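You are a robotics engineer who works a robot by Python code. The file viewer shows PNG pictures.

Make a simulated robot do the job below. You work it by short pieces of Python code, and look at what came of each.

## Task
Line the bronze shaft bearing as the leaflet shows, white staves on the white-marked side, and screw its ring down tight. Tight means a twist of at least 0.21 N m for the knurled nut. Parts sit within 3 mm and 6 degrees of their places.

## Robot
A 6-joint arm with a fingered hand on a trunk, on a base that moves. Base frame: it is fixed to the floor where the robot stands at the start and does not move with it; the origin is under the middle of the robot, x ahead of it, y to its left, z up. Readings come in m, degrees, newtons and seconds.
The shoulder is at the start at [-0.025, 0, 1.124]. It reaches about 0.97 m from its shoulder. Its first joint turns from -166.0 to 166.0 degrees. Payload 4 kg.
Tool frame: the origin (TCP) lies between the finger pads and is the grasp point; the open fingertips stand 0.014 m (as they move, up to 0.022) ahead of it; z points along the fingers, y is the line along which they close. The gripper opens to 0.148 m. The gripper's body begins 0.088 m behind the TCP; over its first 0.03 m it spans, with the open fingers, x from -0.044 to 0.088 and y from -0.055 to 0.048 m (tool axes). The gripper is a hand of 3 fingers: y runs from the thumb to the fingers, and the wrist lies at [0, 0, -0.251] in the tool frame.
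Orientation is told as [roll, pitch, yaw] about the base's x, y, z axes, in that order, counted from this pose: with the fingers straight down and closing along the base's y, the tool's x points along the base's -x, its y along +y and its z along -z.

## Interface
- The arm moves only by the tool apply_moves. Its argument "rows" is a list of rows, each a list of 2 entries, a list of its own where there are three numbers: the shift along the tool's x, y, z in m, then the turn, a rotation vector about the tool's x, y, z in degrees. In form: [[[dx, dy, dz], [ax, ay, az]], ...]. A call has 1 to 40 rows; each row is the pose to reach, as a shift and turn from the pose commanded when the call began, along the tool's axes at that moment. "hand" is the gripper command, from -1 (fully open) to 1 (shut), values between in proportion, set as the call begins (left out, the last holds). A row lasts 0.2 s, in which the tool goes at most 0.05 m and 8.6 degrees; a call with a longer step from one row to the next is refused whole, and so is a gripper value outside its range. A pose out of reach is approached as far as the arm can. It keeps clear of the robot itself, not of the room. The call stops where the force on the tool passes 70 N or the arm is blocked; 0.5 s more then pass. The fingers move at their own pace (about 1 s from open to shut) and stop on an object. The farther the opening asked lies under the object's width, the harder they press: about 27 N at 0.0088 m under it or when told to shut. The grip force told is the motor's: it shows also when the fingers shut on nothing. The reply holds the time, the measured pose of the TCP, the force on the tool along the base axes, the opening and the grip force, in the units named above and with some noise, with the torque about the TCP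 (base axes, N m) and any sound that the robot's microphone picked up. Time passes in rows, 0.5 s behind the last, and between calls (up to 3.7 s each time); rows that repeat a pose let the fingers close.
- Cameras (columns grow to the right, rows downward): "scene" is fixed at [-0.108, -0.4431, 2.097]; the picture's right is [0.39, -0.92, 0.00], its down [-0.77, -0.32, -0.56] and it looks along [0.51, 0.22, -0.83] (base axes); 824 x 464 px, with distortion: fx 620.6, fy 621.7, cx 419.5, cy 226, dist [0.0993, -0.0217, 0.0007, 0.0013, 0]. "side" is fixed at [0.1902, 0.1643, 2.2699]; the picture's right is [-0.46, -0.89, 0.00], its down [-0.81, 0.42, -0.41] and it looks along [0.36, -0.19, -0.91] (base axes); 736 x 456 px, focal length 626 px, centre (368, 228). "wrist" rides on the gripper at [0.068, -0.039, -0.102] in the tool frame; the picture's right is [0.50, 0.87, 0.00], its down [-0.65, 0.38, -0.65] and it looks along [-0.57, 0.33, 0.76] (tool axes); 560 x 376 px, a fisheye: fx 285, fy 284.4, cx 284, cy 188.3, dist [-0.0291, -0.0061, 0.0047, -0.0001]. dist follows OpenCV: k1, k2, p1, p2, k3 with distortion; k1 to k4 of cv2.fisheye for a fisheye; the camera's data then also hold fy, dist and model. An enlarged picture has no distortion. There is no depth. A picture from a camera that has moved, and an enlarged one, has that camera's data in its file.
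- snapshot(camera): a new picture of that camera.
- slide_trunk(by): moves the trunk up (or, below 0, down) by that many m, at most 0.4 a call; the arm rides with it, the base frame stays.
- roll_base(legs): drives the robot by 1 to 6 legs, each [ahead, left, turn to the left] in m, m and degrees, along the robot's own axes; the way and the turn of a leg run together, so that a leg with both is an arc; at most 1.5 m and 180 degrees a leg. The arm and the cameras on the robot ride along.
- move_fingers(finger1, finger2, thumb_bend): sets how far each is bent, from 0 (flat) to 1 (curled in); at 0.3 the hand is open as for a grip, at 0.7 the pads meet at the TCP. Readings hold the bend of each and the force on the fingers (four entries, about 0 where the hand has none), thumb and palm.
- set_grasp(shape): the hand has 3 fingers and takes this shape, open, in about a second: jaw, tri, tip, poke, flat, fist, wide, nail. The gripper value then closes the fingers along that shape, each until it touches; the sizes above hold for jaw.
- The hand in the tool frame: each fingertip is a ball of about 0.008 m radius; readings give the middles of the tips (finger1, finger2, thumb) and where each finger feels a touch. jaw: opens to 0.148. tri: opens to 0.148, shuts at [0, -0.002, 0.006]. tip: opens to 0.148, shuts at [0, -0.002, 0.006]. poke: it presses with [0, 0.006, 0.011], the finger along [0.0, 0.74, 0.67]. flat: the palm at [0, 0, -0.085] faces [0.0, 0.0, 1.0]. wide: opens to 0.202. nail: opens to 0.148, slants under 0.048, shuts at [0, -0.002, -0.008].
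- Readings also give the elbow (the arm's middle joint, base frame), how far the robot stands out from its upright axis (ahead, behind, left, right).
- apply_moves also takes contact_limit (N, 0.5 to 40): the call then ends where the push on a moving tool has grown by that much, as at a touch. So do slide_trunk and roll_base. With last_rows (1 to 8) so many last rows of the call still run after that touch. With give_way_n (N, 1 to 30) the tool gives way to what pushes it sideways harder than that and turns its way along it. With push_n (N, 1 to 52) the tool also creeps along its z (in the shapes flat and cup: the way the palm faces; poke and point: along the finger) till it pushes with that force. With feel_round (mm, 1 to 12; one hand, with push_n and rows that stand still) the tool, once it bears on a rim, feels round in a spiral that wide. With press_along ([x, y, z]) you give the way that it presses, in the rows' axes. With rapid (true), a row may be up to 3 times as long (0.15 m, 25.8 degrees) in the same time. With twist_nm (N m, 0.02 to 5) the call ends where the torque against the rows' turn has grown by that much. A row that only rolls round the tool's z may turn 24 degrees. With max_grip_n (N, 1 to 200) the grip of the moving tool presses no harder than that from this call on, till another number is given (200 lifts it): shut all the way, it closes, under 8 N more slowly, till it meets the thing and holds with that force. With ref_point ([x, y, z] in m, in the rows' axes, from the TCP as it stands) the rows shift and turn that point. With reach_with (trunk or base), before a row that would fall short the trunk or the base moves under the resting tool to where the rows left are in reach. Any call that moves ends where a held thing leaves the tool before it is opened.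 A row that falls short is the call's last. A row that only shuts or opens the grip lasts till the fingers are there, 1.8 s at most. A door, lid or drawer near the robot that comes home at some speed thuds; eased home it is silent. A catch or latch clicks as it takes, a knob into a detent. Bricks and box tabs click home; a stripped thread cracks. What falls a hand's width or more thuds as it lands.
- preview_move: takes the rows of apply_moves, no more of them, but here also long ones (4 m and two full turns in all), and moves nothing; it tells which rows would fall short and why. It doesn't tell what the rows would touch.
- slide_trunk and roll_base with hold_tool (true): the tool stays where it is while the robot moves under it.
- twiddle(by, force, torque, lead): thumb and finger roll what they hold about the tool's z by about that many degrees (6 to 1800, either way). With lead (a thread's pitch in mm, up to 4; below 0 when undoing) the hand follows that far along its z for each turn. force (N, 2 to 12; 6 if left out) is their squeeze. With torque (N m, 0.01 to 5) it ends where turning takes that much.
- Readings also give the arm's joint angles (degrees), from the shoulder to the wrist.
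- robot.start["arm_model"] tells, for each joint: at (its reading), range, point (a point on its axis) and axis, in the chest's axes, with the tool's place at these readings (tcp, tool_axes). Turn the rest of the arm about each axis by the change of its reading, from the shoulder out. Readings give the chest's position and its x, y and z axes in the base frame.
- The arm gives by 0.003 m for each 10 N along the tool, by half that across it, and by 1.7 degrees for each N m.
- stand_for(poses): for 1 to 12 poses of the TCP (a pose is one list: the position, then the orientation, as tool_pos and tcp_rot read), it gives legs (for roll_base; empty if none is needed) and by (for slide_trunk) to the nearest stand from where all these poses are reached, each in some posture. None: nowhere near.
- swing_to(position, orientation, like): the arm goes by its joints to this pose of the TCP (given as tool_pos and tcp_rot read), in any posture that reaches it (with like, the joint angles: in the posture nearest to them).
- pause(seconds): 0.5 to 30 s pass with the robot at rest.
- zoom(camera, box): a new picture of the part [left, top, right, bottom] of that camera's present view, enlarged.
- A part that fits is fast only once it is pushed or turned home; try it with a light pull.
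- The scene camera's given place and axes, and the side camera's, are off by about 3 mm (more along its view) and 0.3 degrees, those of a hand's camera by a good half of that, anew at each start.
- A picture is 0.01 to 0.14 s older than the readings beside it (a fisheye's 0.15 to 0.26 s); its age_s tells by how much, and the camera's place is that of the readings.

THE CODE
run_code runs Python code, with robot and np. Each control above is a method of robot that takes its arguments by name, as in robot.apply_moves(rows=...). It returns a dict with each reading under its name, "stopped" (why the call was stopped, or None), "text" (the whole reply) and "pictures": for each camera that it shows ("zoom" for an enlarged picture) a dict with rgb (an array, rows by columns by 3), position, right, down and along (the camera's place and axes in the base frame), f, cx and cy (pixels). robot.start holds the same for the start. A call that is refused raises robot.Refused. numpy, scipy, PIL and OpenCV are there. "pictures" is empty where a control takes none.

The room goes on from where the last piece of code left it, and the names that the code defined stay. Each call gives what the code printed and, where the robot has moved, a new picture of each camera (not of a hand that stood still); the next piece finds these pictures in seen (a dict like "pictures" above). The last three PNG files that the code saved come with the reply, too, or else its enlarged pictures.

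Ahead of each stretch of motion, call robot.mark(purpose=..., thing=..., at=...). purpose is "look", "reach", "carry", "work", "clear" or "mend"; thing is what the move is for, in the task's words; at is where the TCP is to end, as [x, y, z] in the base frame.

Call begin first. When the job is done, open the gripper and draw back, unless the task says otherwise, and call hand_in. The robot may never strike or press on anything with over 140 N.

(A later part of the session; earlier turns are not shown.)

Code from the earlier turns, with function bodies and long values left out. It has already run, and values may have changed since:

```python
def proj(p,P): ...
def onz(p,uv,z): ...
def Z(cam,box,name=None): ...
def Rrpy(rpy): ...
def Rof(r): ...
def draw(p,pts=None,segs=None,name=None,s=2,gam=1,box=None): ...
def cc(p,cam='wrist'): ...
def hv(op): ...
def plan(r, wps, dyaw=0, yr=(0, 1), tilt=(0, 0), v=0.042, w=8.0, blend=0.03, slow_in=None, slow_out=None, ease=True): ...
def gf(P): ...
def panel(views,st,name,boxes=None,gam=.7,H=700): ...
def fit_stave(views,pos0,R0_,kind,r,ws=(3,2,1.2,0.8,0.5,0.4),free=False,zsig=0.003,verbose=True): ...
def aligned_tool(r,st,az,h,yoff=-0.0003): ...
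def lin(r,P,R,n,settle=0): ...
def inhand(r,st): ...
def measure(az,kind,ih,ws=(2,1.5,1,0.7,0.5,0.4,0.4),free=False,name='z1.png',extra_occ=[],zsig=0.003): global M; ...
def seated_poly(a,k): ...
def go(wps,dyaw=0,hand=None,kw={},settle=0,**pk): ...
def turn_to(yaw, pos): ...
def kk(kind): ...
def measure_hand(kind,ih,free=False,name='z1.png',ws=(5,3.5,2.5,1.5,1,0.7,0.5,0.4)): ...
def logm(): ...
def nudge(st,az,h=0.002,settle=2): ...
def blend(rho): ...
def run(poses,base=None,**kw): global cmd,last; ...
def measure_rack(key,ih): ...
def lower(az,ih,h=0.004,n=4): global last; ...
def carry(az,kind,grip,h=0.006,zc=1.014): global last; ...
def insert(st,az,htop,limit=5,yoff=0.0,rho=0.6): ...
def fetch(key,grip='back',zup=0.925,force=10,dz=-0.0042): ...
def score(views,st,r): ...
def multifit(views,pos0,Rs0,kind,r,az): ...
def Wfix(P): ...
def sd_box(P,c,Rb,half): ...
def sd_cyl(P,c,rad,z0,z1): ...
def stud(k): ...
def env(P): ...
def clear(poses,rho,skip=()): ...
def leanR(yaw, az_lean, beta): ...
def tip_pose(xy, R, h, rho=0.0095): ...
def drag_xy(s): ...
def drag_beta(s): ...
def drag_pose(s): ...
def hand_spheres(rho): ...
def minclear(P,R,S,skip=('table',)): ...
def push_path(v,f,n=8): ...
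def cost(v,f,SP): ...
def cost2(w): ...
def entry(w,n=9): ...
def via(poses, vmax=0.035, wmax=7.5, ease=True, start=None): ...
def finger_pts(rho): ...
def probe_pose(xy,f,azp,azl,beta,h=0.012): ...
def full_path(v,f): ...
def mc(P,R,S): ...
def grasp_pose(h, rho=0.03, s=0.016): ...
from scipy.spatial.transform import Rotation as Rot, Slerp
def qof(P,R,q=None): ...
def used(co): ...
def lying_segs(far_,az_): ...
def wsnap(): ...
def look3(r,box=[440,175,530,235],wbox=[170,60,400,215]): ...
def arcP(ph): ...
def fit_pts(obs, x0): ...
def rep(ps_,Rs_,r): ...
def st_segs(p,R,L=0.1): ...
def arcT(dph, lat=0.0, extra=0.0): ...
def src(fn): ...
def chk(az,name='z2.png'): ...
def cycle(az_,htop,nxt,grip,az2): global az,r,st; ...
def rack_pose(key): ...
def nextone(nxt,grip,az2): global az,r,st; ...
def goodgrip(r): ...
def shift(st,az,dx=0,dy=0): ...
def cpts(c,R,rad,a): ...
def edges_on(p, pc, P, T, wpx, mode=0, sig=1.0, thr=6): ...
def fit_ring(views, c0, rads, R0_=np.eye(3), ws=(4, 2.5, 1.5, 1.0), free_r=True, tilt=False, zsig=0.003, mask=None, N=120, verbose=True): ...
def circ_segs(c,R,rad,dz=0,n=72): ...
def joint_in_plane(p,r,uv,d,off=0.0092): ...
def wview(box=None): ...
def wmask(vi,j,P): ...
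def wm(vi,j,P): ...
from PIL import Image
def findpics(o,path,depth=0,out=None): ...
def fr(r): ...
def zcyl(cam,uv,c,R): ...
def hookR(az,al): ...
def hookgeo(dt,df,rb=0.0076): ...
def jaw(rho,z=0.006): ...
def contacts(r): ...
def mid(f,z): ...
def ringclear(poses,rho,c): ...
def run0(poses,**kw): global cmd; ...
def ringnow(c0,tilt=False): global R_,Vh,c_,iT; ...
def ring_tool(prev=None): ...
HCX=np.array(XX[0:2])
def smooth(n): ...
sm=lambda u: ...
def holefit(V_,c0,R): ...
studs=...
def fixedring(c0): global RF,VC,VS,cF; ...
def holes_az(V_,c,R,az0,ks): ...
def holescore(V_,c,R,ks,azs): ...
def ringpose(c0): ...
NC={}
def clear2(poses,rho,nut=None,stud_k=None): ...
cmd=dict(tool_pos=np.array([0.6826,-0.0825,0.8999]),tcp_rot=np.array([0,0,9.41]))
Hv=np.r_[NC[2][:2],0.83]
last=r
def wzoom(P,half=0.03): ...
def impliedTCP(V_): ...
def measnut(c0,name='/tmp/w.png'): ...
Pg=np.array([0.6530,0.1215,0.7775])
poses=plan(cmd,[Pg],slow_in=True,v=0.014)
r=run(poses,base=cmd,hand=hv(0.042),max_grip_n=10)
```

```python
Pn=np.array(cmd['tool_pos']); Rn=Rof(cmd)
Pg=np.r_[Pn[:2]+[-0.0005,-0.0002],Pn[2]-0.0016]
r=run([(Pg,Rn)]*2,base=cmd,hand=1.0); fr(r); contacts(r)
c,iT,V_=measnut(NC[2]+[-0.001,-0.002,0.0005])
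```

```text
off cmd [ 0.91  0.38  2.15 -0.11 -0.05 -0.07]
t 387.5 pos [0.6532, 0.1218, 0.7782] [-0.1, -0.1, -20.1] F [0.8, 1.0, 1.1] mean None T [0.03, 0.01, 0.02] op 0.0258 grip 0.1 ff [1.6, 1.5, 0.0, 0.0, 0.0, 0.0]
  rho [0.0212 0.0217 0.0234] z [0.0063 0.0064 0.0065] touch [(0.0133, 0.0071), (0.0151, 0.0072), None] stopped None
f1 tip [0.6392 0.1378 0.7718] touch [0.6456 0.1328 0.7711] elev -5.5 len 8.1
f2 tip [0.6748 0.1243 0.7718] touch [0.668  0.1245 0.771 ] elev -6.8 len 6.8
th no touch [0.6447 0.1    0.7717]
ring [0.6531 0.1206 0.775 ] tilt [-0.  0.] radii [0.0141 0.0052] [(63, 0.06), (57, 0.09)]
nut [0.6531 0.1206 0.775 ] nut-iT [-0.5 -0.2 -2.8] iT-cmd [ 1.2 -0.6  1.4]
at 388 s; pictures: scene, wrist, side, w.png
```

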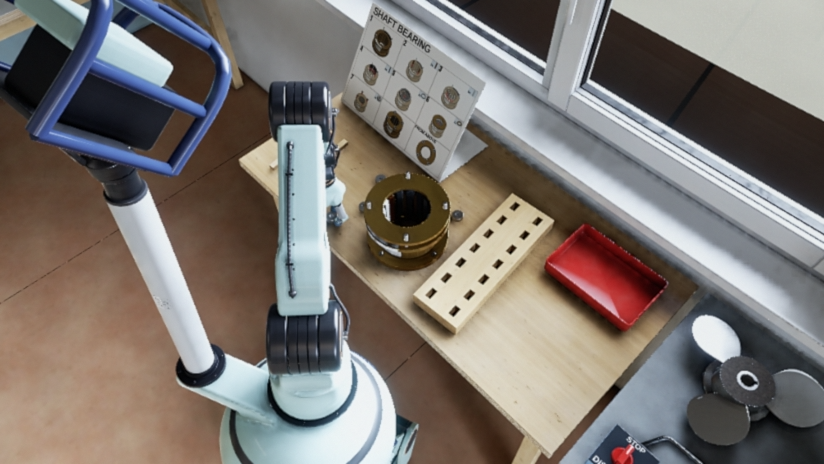

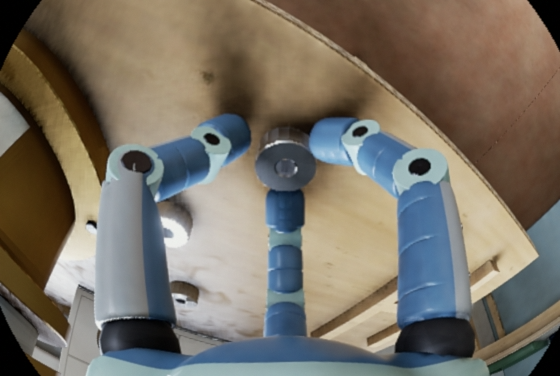

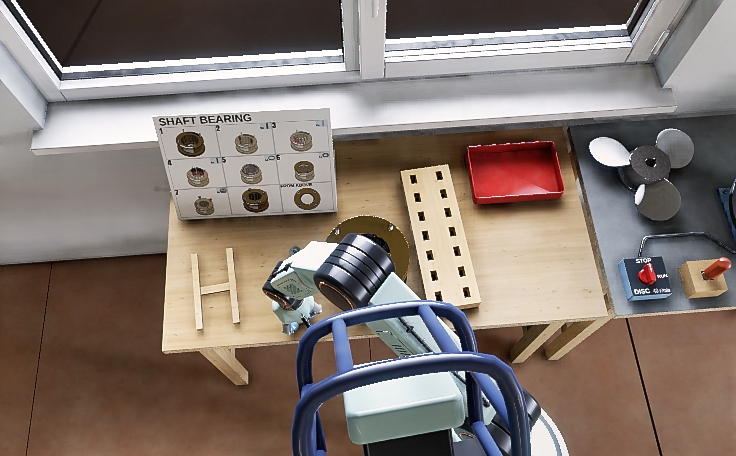

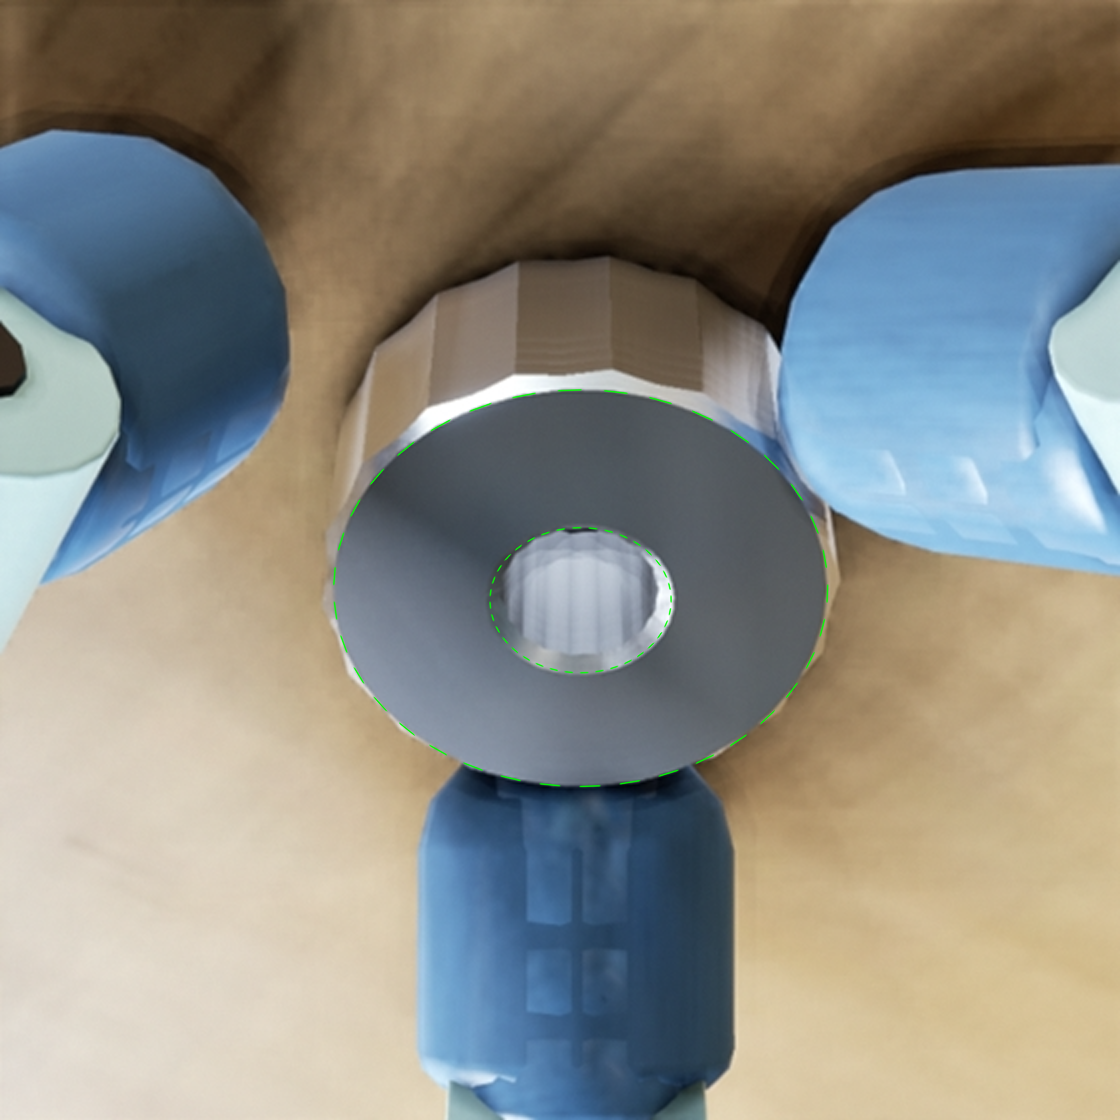

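```python
Pn=np.array(cmd['tool_pos']); Rn=Rof(cmd)
r=run([(Pn,Rn)]*1,base=cmd); fr(r)
if r['grasp_force']>3:
    K=1
    robot.mark(purpose='carry',thing='knurled nut',at=[float(studs[K][0]),float(studs[K][1]),0.921])
    Hs_=np.r_[studs[K],0.928]
    poses=plan(cmd,[[Pn[0],Pn[1],0.90],[studs[K][0]+0.002,studs[K][1]+0.03,0.94],Hs_],blend=0.05,slow_out=False,v=0.036)
    left=[0,1,3]
    print(len(poses),clear2(poses,0.022,stud_k=K),[ (round(np.linalg.norm(p_[0][:2]-studs[K]),3),round(p_[0][2]-0.0168,4)) for p_ in poses])
    r=run(poses,base=cmd); fr(r); contacts(r)
    Vn_=wzoom(np.r_[studs[K],0.912],0.035); Image.fromarray(Vn_[0]['rgb']).resize((1120,1120),Image.LANCZOS).save('/tmp/w.png')
```

```text
off cmd [-0.63 -0.08  0.23 -0.09 -0.04 -0.06]
t 388.4 pos [0.6518, 0.1214, 0.7766] [-0.1, -0.1, -20.1] F [-0.1, 0.6, -0.6] mean [-0.08, -0.05, 0.37] T [0.02, 0.0, 0.0] op 0.0243 grip 9.9 ff [9.6, 10.6, 0.0, 0.0, 8.2, 0.0]
  rho [0.0181 0.0206 0.0199] z [0.0061 0.0062 0.0058] touch [(0.0131, 0.006), (0.0149, 0.0058), (0.015, 0.0053)] stopped None
10 {'table': (17.0, 0, 'tip')} [(np.float64(0.118), np.float64(0.7749)), (np.float64(0.118), np.float64(0.8019)), (np.float64(0.118), np.float64(0.8361)), (np.float64(0.111), np.float64(0.8691)), (np.float64(0.089), np.float64(0.8947)), (np.float64(0.059), np.float64(0.9094)), (np.float64(0.034), np.float64(0.9154)), (np.float64(0.017), np.float64(0.9156)), (np.float64(0.007), np.float64(0.9135)), (np.float64(0.0), np.float64(0.9112))]
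off cmd [-0.08 -1.27 -1.1   0.19 -0.07 -0.05]
t 390.8 pos [0.6465, 0.0019, 0.9269] [0.2, 0.0, -20.1] F [-0.7, -0.2, -0.6] mean None T [0.01, -0.02, 0.0] op 0.0236 grip 10.0 ff [9.7, 11.8, 0.0, 0.0, 8.0, 0.0]
  rho [0.019  0.0206 0.0199] z [0.0065 0.0062 0.0058] touch [(0.0131, 0.0056), (0.0156, 0.006), (0.0145, 0.0047)] stopped None
f1 tip [0.6339 0.0161 0.9204] touch [0.6378 0.0117 0.9213] elev 8.6 len 6.0
f2 tip [0.6669 0.0048 0.9207] touch [0.662  0.0033 0.9209] elev 2.1 len 5.1
th tip [ 0.6396 -0.0167  0.921 ] touch [ 0.6428 -0.0121  0.9221] elev 11.2 len 5.8
at 391 s; pictures: scene, wrist, side, w.png
```

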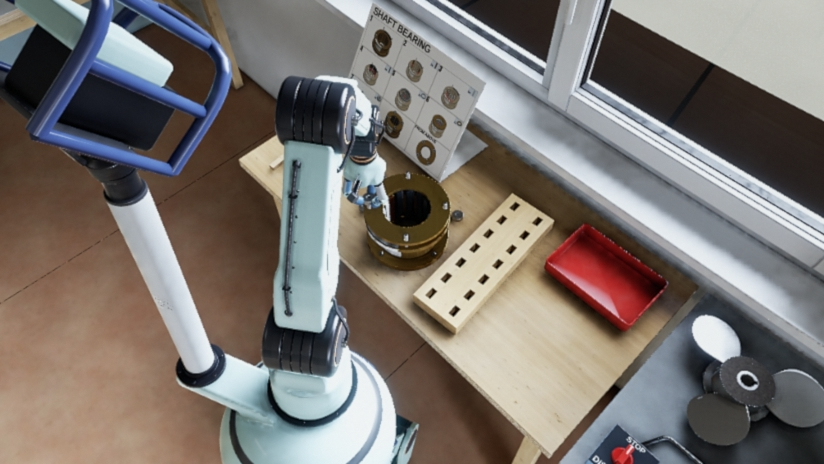

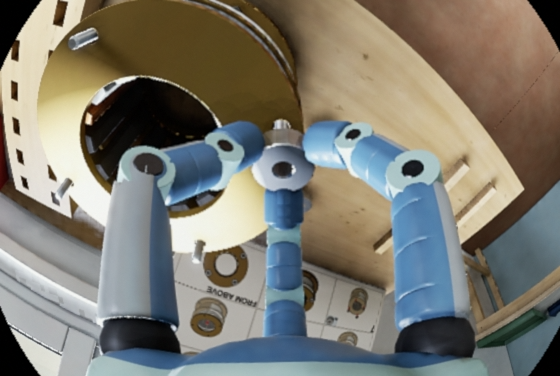

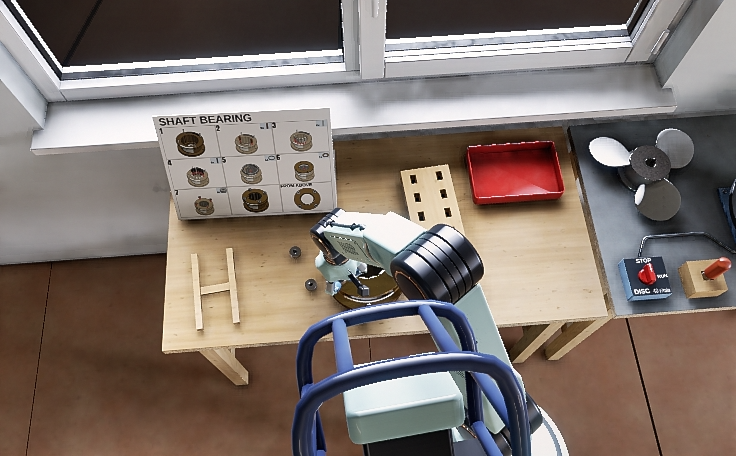

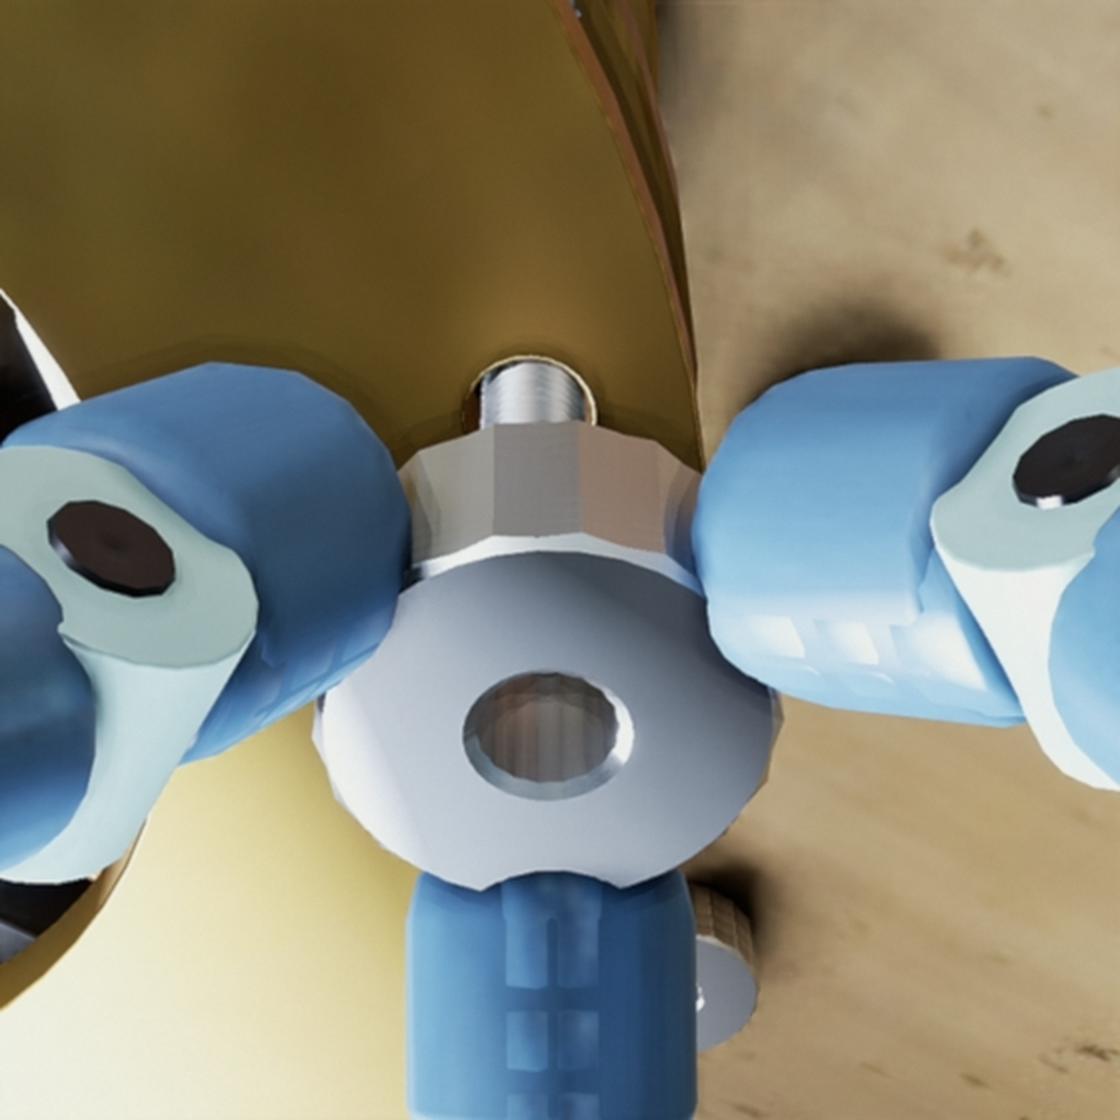

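```python
ROFF=np.array([0.0011,0.0004])   # bronze ring's centre off the studs' centre
def nut_stud(K,name='/tmp/w.png'):
    Rt=Rof(last)
    V_=wzoom(np.array(cmd['tool_pos'])+[0,0,-0.014],0.033); iT=impliedTCP(V_); cam=V_[1]
    c0=iT+Rt@np.array([0,0,0.002])
    cn,Rn_,rr=fit_ring([V_],c0,[(0.0141,0),(0.0053,0)],free_r=False,tilt=True,zsig=0.003,ws=(2,1.2,0.7,0.4),N=96)
    # ring as a whole in the same frame
    Vr=wview([0,0,440,376]); dP=V_[0]['position']-Vr[0]['position']
    cr,Rr_,_=fit_ring([Vr],np.r_[HCX+ROFF,0.8855]+(iT-cmd['tool_pos'])-dP,[(0.1040,0),(0.0584,0)],free_r=False,tilt=False,zsig=0.002,ws=(4,2.5,1.5,1.0))
    cr=cr+dP
    s_ring=cr[:2]-ROFF+(studs[K]-HCX)
    h0=np.r_[s_ring+ROFF,cr[2]]
    ch,_,rh=fit_ring([V_],h0,[(0.0053,0)],free_r=False,tilt=False,zsig=1e-6,ws=(1.5,1.0,0.6),N=64,
                     mask=lambda vi,j,P:((P-h0)@np.r_[(cam['position']-h0)[:2]/np.linalg.norm((cam['position']-h0)[:2]),0])>0.0005)
    s_hole=ch[:2]-ROFF
    bot=cn-Rn_[:,2]*0.014
    print('nut top-iT',((cn-iT)*1000).round(1),'axis',Rn_[:,2].round(3),'| nut bottom over stud top',round((bot[2]-(cr[2]+0.020))*1000,1))
    print('stud - nut bottom: by ring',((s_ring-bot[:2])*1000).round(1),'by hole',((s_hole-bot[:2])*1000).round(1))
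    sg=circ_segs(cn,Rn_,0.0141)+circ_segs(cn,Rn_,0.0053)+circ_segs(bot+Rn_[:,2]*0.001,Rn_,0.015)+circ_segs(ch,np.eye(3),0.0053)+circ_segs(np.r_[s_ring,cr[2]],np.eye(3),0.004)+circ_segs(cr,np.eye(3),0.104,n=200)
    draw(cam,segs=sg,name=name)
    return dict(cn=cn,Rn=Rn_,bot=bot,s_ring=s_ring,s_hole=s_hole,cr=cr,iT=iT,V=V_)
m=nut_stud(1)
```

```text
ring [0.6471 0.001  0.927 ] tilt [-1.13  3.53] radii [0.0141 0.0053] [(75, 0.04), (93, 0.02)]
ring [ 0.6828 -0.0848  0.885 ] tilt [-0.  0.] radii [0.104  0.0584] [(95, 0.4), (99, 0.45)]
ring [0.6488 0.0005 0.885 ] tilt [-0. -0.] radii [0.0053] [(28, 0.21)]
nut top-iT [-0.6 -1.2 -1.1] axis [0.061 0.02  0.998] | nut bottom over stud top 8.0
stud - nut bottom: by ring [ 1.  -1.4] by hole [ 1.4 -0.6]
at 391 s; pictures: w.png
```

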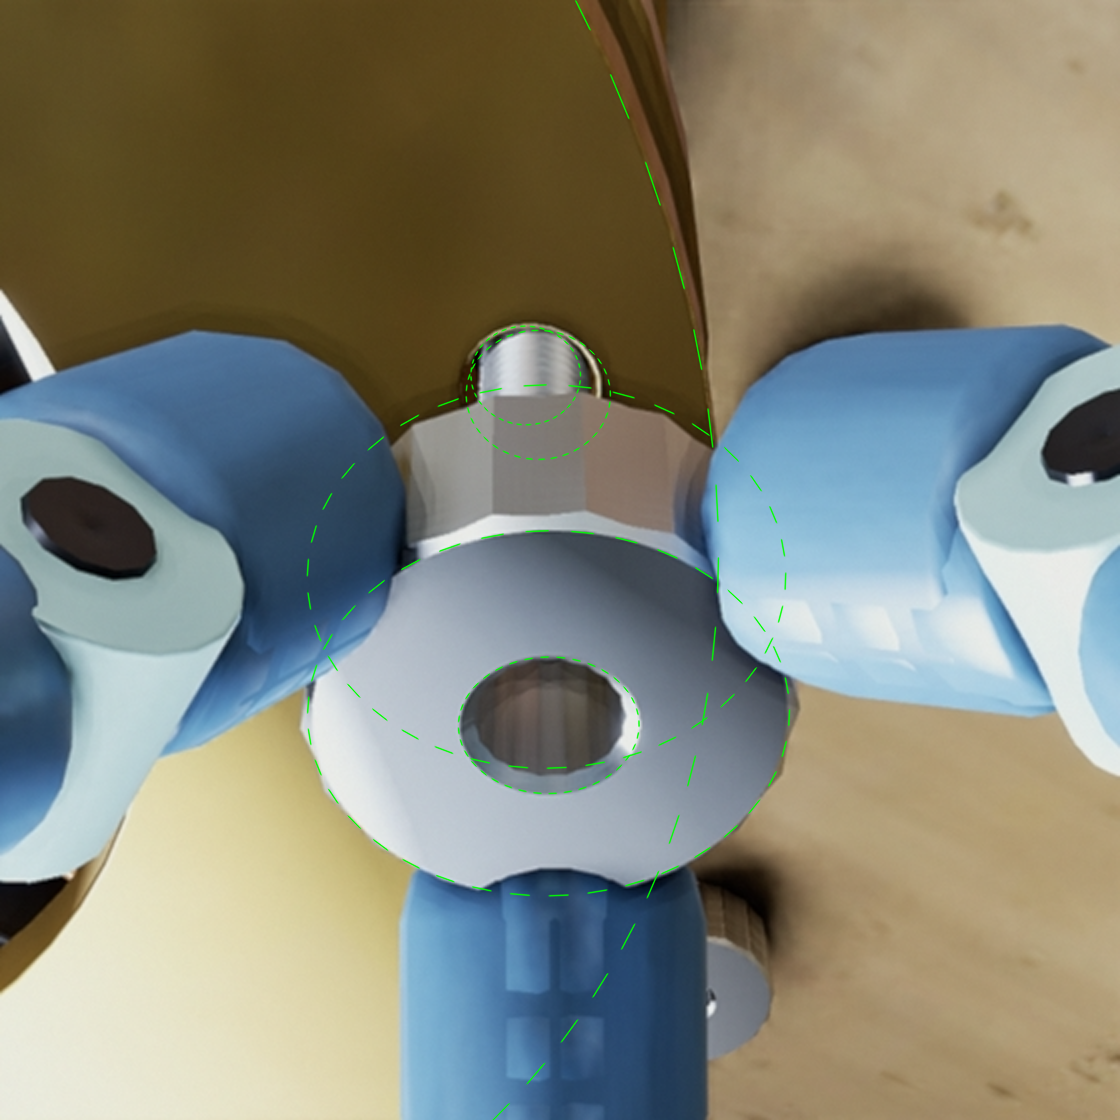

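```python
def level_and_lower(m,K,level=1.0,extra=0.006,limit=3):
    Pn=np.array(cmd['tool_pos']); Rn=Rof(cmd)
    botrel=m['bot']-m['iT']
    ax=m['Rn'][:,2]; rv=np.cross(ax,[0,0,1.]); Rc=Rot.from_rotvec(rv*level).as_matrix()
    e=0.5*(m['s_ring']+m['s_hole'])-m['bot'][:2]
    gap=m['bot'][2]-(m['cr'][2]+0.020)
    P1=Pn+botrel+np.r_[e,0]-Rc@botrel; R1=Rc@Rn
    sl=Slerp([0,1],Rot.from_matrix([Rn,R1]))
    poses=[(Pn+(P1-Pn)*0.6-[0,0,0.0015],sl(0.6).as_matrix()),(P1-[0,0,min(0.004,gap-0.002)],R1)]
    d=min(0.004,gap-0.002)
    while d<gap+extra-1e-6:
        d=min(d+0.002,gap+extra); poses.append((P1-[0,0,d],R1))
    r=run(poses,base=cmd,contact_limit=limit)
    print('went down',round((P1[2]-cmd['tool_pos'][2])*1000,1),'gap was',round(gap*1000,1))
    return r
r=level_and_lower(m,1); fr(r); print(r['text'][-300:] if 'sound' in r['text'] else '')
m2=nut_stud(1)
```

```text
STOPPED stopped in row 5: the force on the tool changed by as much as was asked; the commanded pose now lies on the row's line, as far along as the tool got
off cmd [-0.65  0.09 -0.    0.04  0.11  0.01]
went down 6.0 gap was 8.0
t 392.4 pos [0.6462, 0.0018, 0.9219] [2.3, -2.8, -20.1] F [-1.3, 0.0, -0.5] mean None T [0.01, 0.01, 0.01] op 0.0236 grip 10.4 ff [10.4, 11.9, 0.1, 0.0, 7.8, 0.0]
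  rho [0.019  0.0205 0.0199] z [0.0065 0.0073 0.0058] touch [(0.0136, 0.0062), (0.0153, 0.0056), (0.0141, 0.0047)] stopped stopped in row 5: the force on the tool changed by as much as was asked; the commanded pose now lies on the row's line, as far along as the tool got

ring [0.6463 0.0005 0.92  ] tilt [-0.42  1.19] radii [0.0141 0.0053] [(77, 0.05), (94, 0.02)]
ring [ 0.6825 -0.0829  0.8845] tilt [-0.  0.] radii [0.104  0.0584] [(88, 0.33), (100, 0.38)]
ring [0.6483 0.0022 0.8845] tilt [ 0. -0.] radii [0.0053] [(29, 0.05)]
nut top-iT [-0.8 -1.2 -0.9] axis [0.021 0.007 1.   ] | nut bottom over stud top 1.6
stud - nut bottom: by ring [1.  0.9] by hole [1.2 1.4]
at 392 s; pictures: scene, wrist, side, w.png
```

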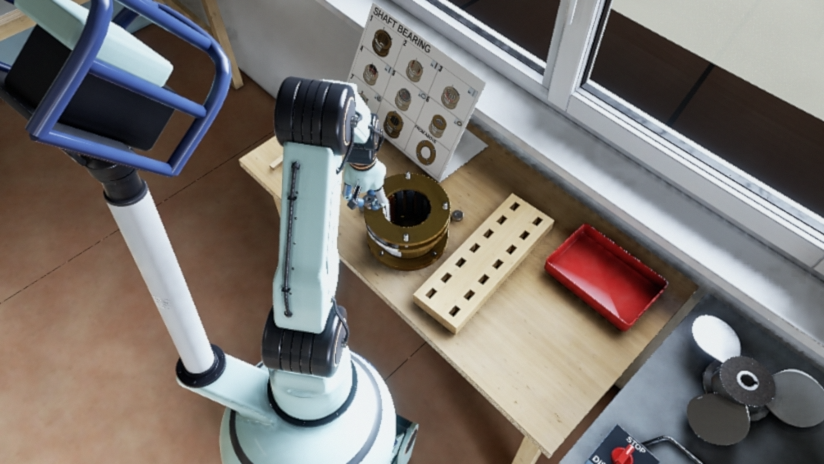

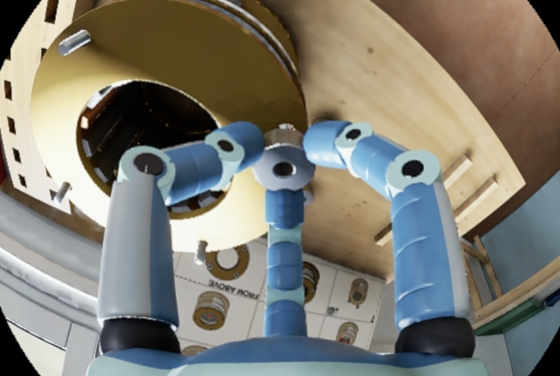

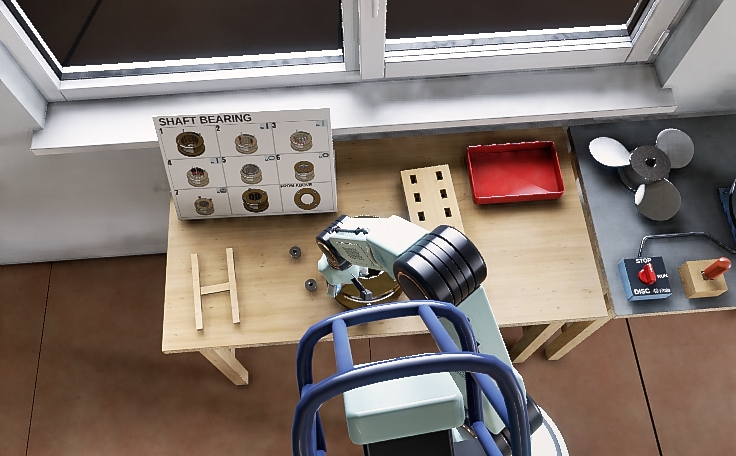

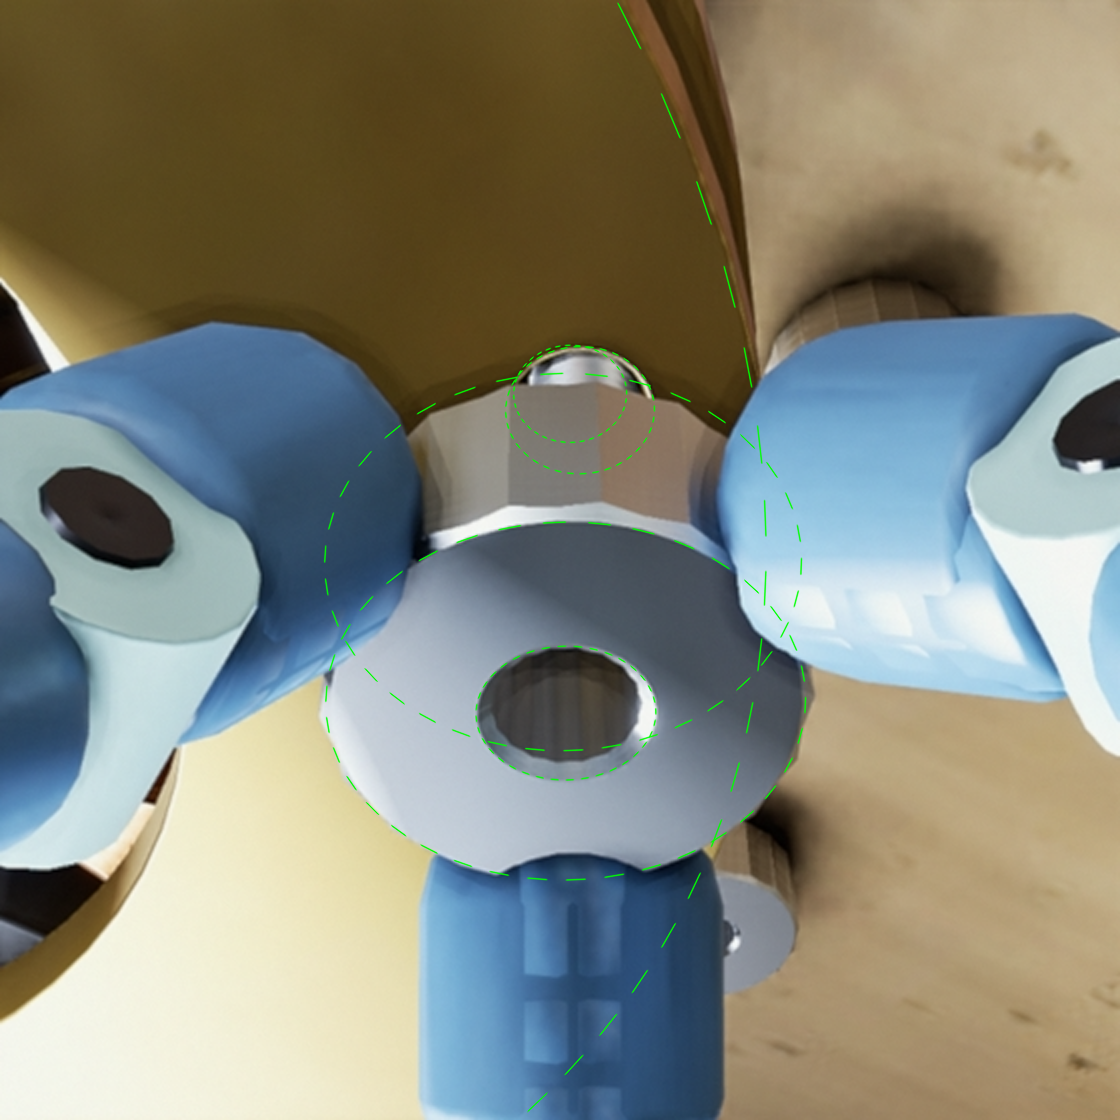

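```python
Pn=np.array(cmd['tool_pos']); Rn=Rof(cmd)
P1=Pn+[0.0011,0.0012,0]
r=run([(P1,Rn),(P1-[0,0,0.001],Rn),(P1-[0,0,0.002],Rn),(P1-[0,0,0.003],Rn),(P1-[0,0,0.004],Rn),(P1-[0,0,0.005],Rn),(P1-[0,0,0.006],Rn)],base=cmd,contact_limit=6); fr(r); print(cmd)
r=robot.pause(seconds=0.5); last=r; fr(r)
m2=nut_stud(1)
```

```text
STOPPED stopped in row 5: the force on the tool changed by as much as was asked; the commanded pose now lies on the row's line, as far along as the tool got
off cmd [-0.72  0.66  0.5   0.03  0.1   0.01]
t 393.9 pos [0.6465, 0.0029, 0.9224] [2.3, -2.8, -20.1] F [-2.8, 0.0, 2.3] mean None T [-0.01, 0.03, 0.0] op 0.0238 grip 10.3 ff [10.9, 10.7, 0.0, 0.0, 7.6, 0.1]
  rho [0.019  0.0204 0.0199] z [0.0065 0.0056 0.0058] touch [(0.0128, 0.0064), (0.0145, 0.0055), (0.0157, 0.0058)] stopped stopped in row 5: the force on the tool changed by as much as was asked; the commanded pose now lies on the row's line, as far along as the tool got
{'tool_pos': array([0.6471, 0.0023, 0.922 ]), 'tcp_rot': array([  2.3006,  -2.8876, -20.1098])}
t 394.4 pos [0.6465, 0.0029, 0.9224] [2.3, -2.8, -20.1] F [-2.2, 0.5, 2.0] mean [-2.58, 0.26, 1.99] T [-0.01, 0.08, 0.01] op 0.0238 grip 9.9 ff [11.3, 11.6, 0.0, 0.0, 7.6, 0.1]
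  rho [0.019  0.0204 0.0199] z [0.0065 0.0056 0.0058] touch [(0.0129, 0.0061), (0.0148, 0.0062), (0.0145, 0.0059)] stopped None
ring [0.6466 0.0015 0.9206] tilt [0.02 1.15] radii [0.0141 0.0053] [(77, 0.04), (93, 0.02)]
ring [ 0.682  -0.0837  0.8854] tilt [-0.  0.] radii [0.104  0.0584] [(88, 0.36), (98, 0.41)]
ring [0.6474 0.0013 0.8854] tilt [ 0. -0.] radii [0.0053] [(28, 0.08)]
nut top-iT [-0.8 -1.5 -1.1] axis [ 0.02 -0.    1.  ] | nut bottom over stud top 1.2
stud - nut bottom: by ring [ 0.1 -1. ] by hole [-0.  -0.5]
at 394 s; pictures: scene, wrist, side, w.png
```

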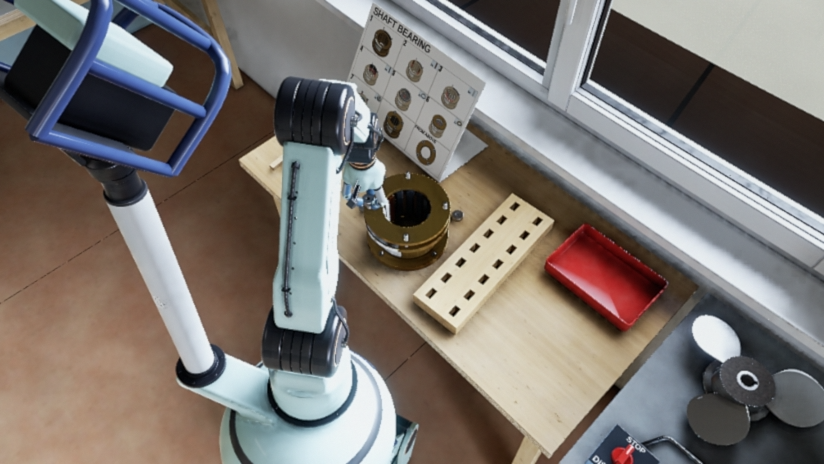

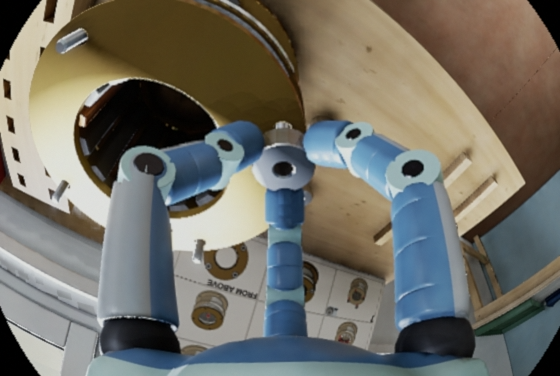

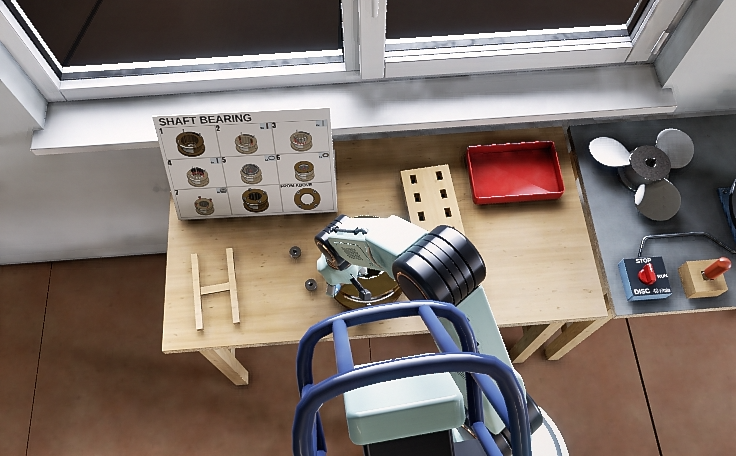

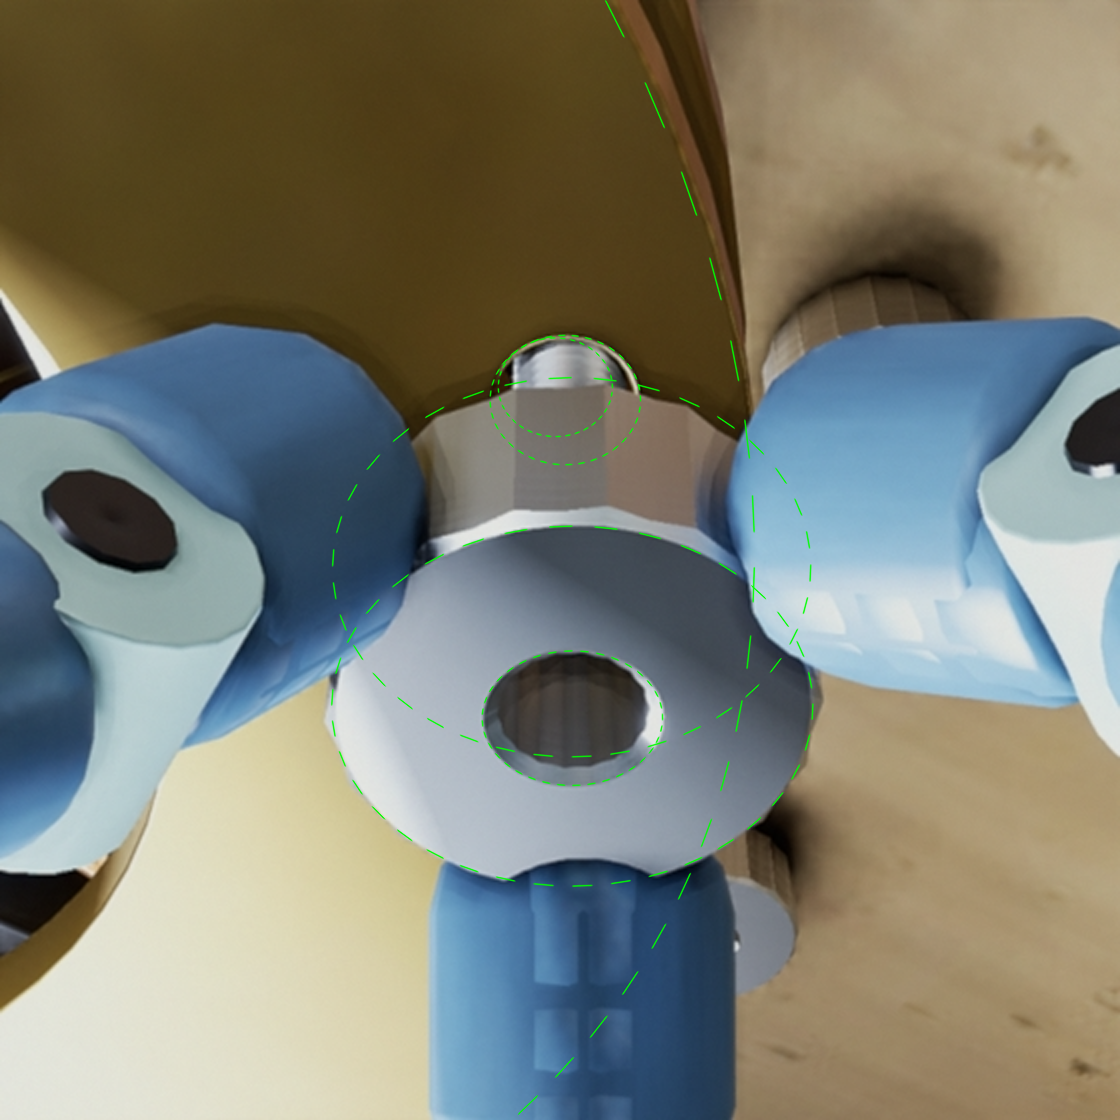

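```python
ims=[]
FV={}
for camn in ('scene','side'):
    full=robot.snapshot(camera=camn)['pictures'][camn]; uv=proj(full,np.array([[studs[1][0],studs[1][1],0.908]]))[0]
    pz=Z(camn,[uv[0]-30,uv[1]-18,uv[0]+30,uv[1]+18],f'/tmp/{camn}.png'); FV[camn]=(pz,cc(pz,camn))
print(last['text'])
```

```text
time_s: 394.4
tool_pos: [0.6465, 0.0029, 0.9224]
tcp_rot: [2.3, -2.8, -20.1]
wrist_force: [-2.2, 0.5, 2.0]
mean force: [-2.58, 0.26, 1.99]
ft_torque: [-0.01, 0.08, 0.01]
opening: 0.0238
grasp_force: 9.9
shape: tip
bend: [0.65, 0.63, 0.63]
finger forces: [11.3, 11.6, 0.0, 0.0, 7.6, 0.1]
fingertips: [[0.0167, 0.009, 0.0065], [-0.0176, 0.0103, 0.0056], [0.0001, -0.0199, 0.0058]]
touch: [[0.011, 0.0068, 0.0061], [-0.0131, 0.0068, 0.0062], [-0.0005, -0.0145, 0.0059]]
joint angles: [-14.5, 19.8, 0.0, 119.4, -3.1, 29.8, -53.4]
elbow: [0.4185, -0.0651, 1.4395]
trunk travel left (down, up): [-0.274, 0.043]
robot x, y, heading: [0.2404, -0.1038, -0.4]
stands out: [0.463, 0.279, 0.35, 0.26]
chest position: [0.1875, -0.1042, 1.1298]
chest axes: [[0.9911, -0.0062, -0.1333], [0.0062, 1.0, 0.0], [0.1333, -0.0009, 0.9911]]
at 394 s; pictures: scene.png, side.png
```

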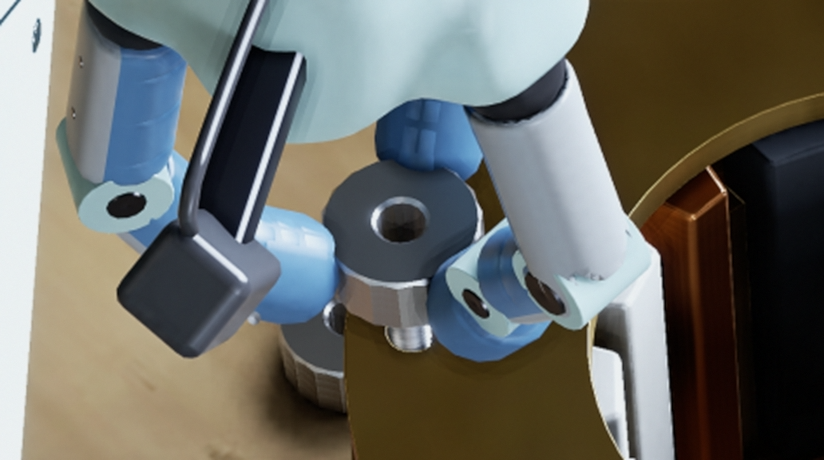

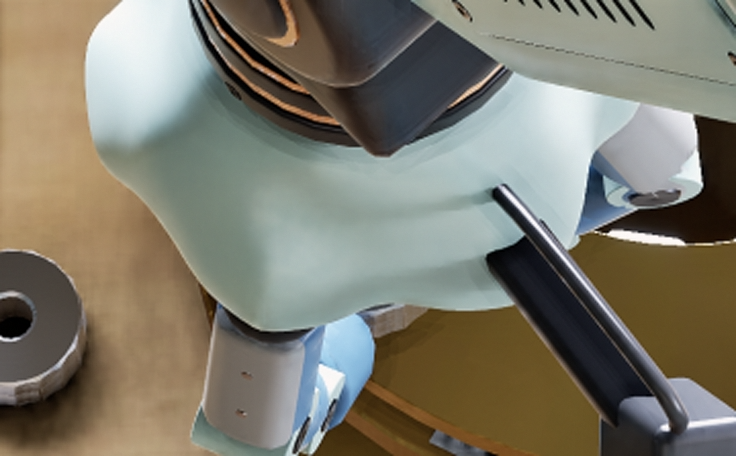

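```python
cam=FV['scene'][1]
for z_ in (0.917,0.918,0.919,0.920,0.921,0.922):
    c=onz(cam,(401,219.5),z_); print(z_,((c[:2]-studs[1])*1000).round(1))
sg=[]
for z_ in (0.8848,0.895,0.9048): sg+=circ_segs(np.r_[studs[1],z_],np.eye(3),0.004,n=32)
cn,_,_=fit_ring([FV['scene']],onz(cam,(401,219.5),0.920),[(0.0141,0),(0.0053,0)],free_r=False,tilt=False,zsig=1e-6,ws=(1,0.6,0.4),N=96)
sg+=circ_segs(cn,np.eye(3),0.0141)+circ_segs(cn-[0,0,0.013],np.eye(3),0.015)
draw(cam,segs=sg,name='/tmp/w.png',s=4,box=(300,140,520,380))
```

```text
0.917 [2.6 0.2]
0.918 [ 1.9 -0.2]
0.919 [ 1.3 -0.5]
0.92 [ 0.6 -0.9]
0.921 [-0.  -1.3]
0.922 [-0.7 -1.7]
ring [0.6472 0.0024 0.92  ] tilt [-0. -0.] radii [0.0141 0.0053] [(80, 0.06), (84, 0.05)]
at 394 s; pictures: w.png
```

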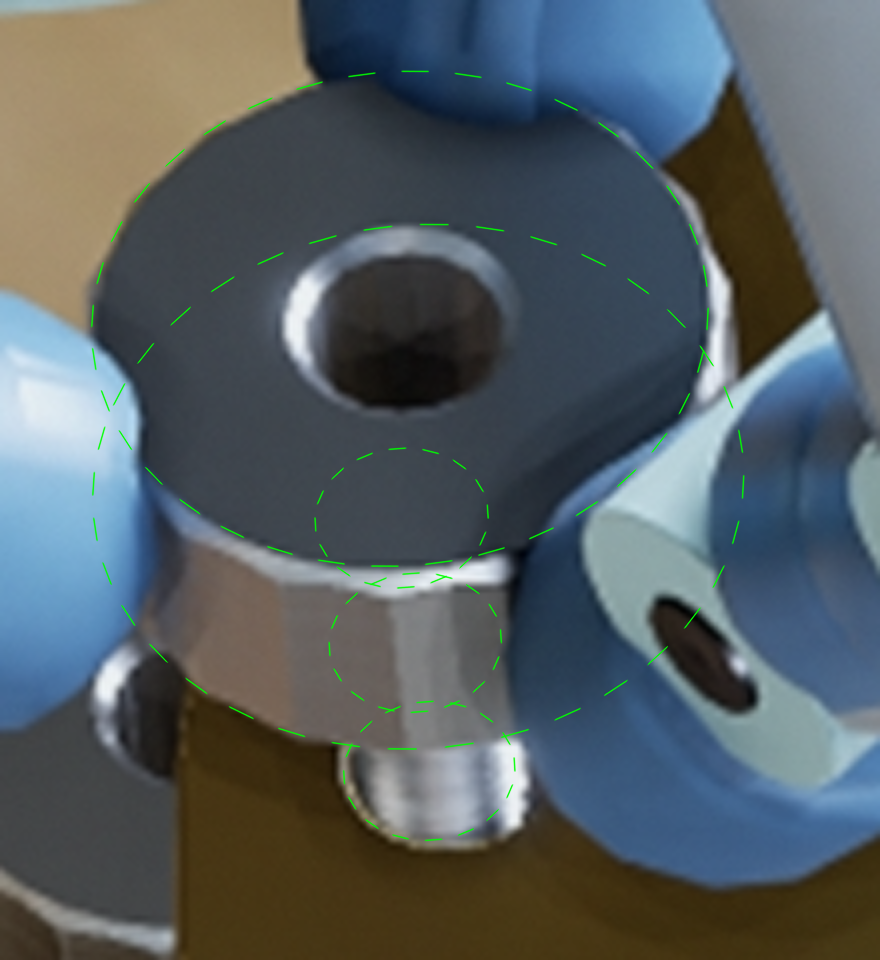

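```python
robot.mark(purpose='work',thing='knurled nut',at=[float(studs[1][0]),float(studs[1][1]),0.901])
Pn=np.array(cmd['tool_pos']); Rn=Rof(cmd); y0=cmd['tcp_rot'][2]
piv=Pn+Rn@np.array([0,0,0.008])+[-0.0006,0,0]
R1=Rrpy([0,0,y0]); P1=piv-R1@np.array([0,0,0.008])
poses=[(P1,R1)]
for a_ in (12,32,55,78,101,124,147,168,180): poses.append((P1,Rrpy([0,0,y0-a_])))
r=run(poses,base=cmd,push_n=3,twist_nm=0.15); print(r['text']); print(cmd)
```

```text
off cmd [ 1.4  -0.4  -7.59  0.26  0.12  0.11]
time_s: 396.9
tool_pos: [0.6484, 0.0021, 0.9144]
tcp_rot: [-0.2, -0.2, 160.0]
wrist_force: [-0.8, 0.0, -0.7]
ft_torque: [-0.05, -0.05, 0.0]
opening: 0.0229
grasp_force: 9.8
shape: tip
bend: [0.64, 0.63, 0.63]
finger forces: [9.2, 12.1, 0.0, 0.0, 6.6, 0.0]
fingertips: [[0.0152, 0.0094, 0.0069], [-0.0172, 0.0103, 0.0064], [0.0001, -0.0199, 0.0058]]
touch: [[0.0115, 0.0086, 0.0072], [-0.0135, 0.0084, 0.0059], [-0.0012, -0.0138, 0.0067]]
joint angles: [-14.5, 22.3, 0.0, 116.3, -3.2, 34.1, 126.6]
elbow: [0.4342, -0.0616, 1.4289]
joints allow a turn about the tool's z of: [40.0, -300.0]
trunk travel left (down, up): [-0.274, 0.043]
robot x, y, heading: [0.2404, -0.1037, -0.4]
stands out: [0.511, 0.279, 0.35, 0.26]
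chest position: [0.1879, -0.1041, 1.1298]
chest axes: [[0.991, -0.0061, -0.1337], [0.0062, 1.0, 0.0], [0.1337, -0.0009, 0.991]]
{'tool_pos': array([0.6484, 0.0021, 0.9144]), 'tcp_rot': array([ -0.2,  -0.2, 160. ])}
at 397 s; pictures: scene, wrist, side
```

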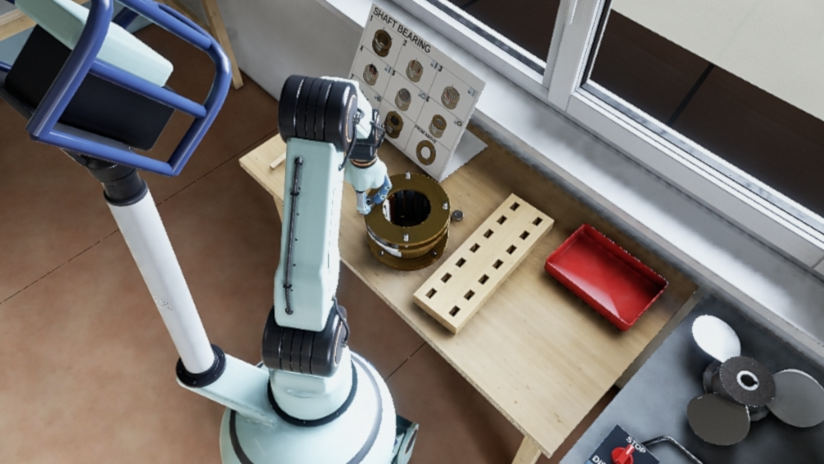

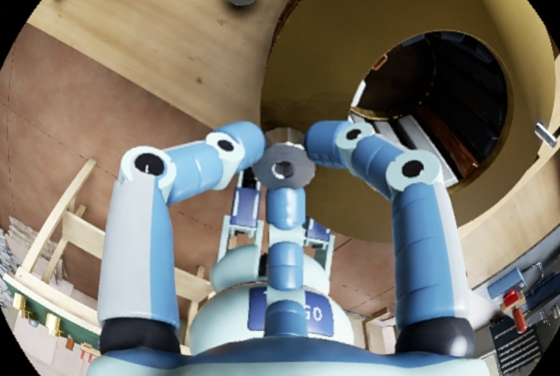

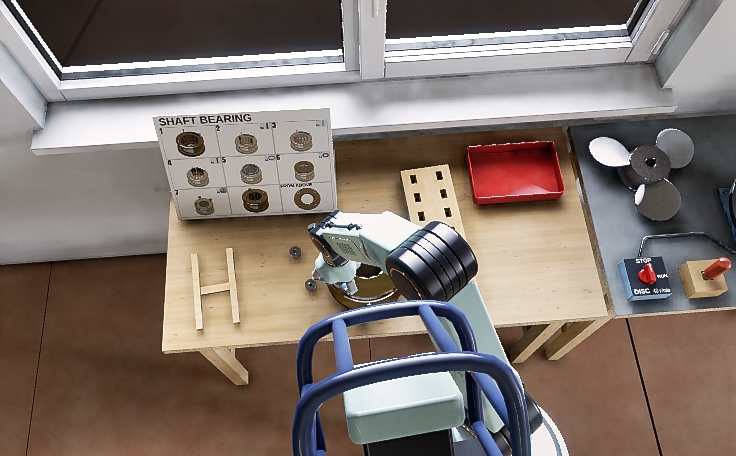

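```python
Pn=np.array(cmd['tool_pos']); Rn=Rof(cmd)
r=run([(Pn-[0,0,d],Rn) for d in np.arange(0.002,0.0161,0.002)],base=cmd,contact_limit=5); fr(r); print(r['text'][-200:]); print(cmd)
r=robot.pause(seconds=0.5); last=r; fr(r)
m2=nut_stud(1)
```

```text
STOPPED stopped in row 6: the force on the tool changed by as much as was asked; the commanded pose now lies on the row's line, as far along as the tool got
off cmd [-1.3   0.8  -0.   -0.13 -0.06  0.  ]
t 398.5 pos [0.6471, 0.0029, 0.9081] [-0.1, -0.1, 160.0] F [0.8, -1.9, 0.2] mean None T [-0.05, 0.0, -0.01] op 0.0226 grip 9.8 ff [10.9, 13.0, 0.0, 0.1, 6.0, 0.1]
  rho [0.0198 0.0201 0.0199] z [0.0065 0.0055 0.0058] touch [(0.0135, 0.0073), (0.0149, 0.0058), (0.0138, 0.0042)] stopped stopped in row 6: the force on the tool changed by as much as was asked; the commanded pose now lies on the row's line, as far along as the tool got
], [0.0063, 1.0, 0.0003], [0.1338, -0.0012, 0.991]]
stopped in row 6: the force on the tool changed by as much as was asked; the commanded pose now lies on the row's line, as far along as the tool got
{'tool_pos': array([0.6482, 0.0022, 0.9081]), 'tcp_rot': array([ -0.185,  -0.185, 160.   ])}
t 399.1 pos [0.6471, 0.0029, 0.9081] [-0.1, -0.1, 160.0] F [1.2, -3.1, 0.7] mean [1.38, -3.13, 0.23] T [-0.09, 0.01, -0.03] op 0.0226 grip 10.3 ff [11.0, 12.9, 0.0, 0.0, 6.1, 0.1]
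  rho [0.0198 0.0201 0.0199] z [0.0065 0.0055 0.0058] touch [(0.0134, 0.0071), (0.0141, 0.006), (0.0143, 0.0054)] stopped None
ring [0.6483 0.0047 0.907 ] tilt [ 0.25 -1.05] radii [0.0141 0.0053] [(71, 0.07), (80, 0.05)]
ring [ 0.6822 -0.08    0.8856] tilt [ 0. -0.] radii [0.104  0.0584] [(106, 0.3), (101, 0.35)]
ring [0.6458 0.0044 0.8856] tilt [ 0. -0.] radii [0.0053] [(16, 0.26)]
nut top-iT [ 0.9  0.3 -1.6] axis [-0.018 -0.004  1.   ] | nut bottom over stud top -12.6
stud - nut bottom: by ring [-1.8 -0.5] by hole [-3.8 -0.7]
at 399 s; pictures: scene, wrist, side, w.png
```

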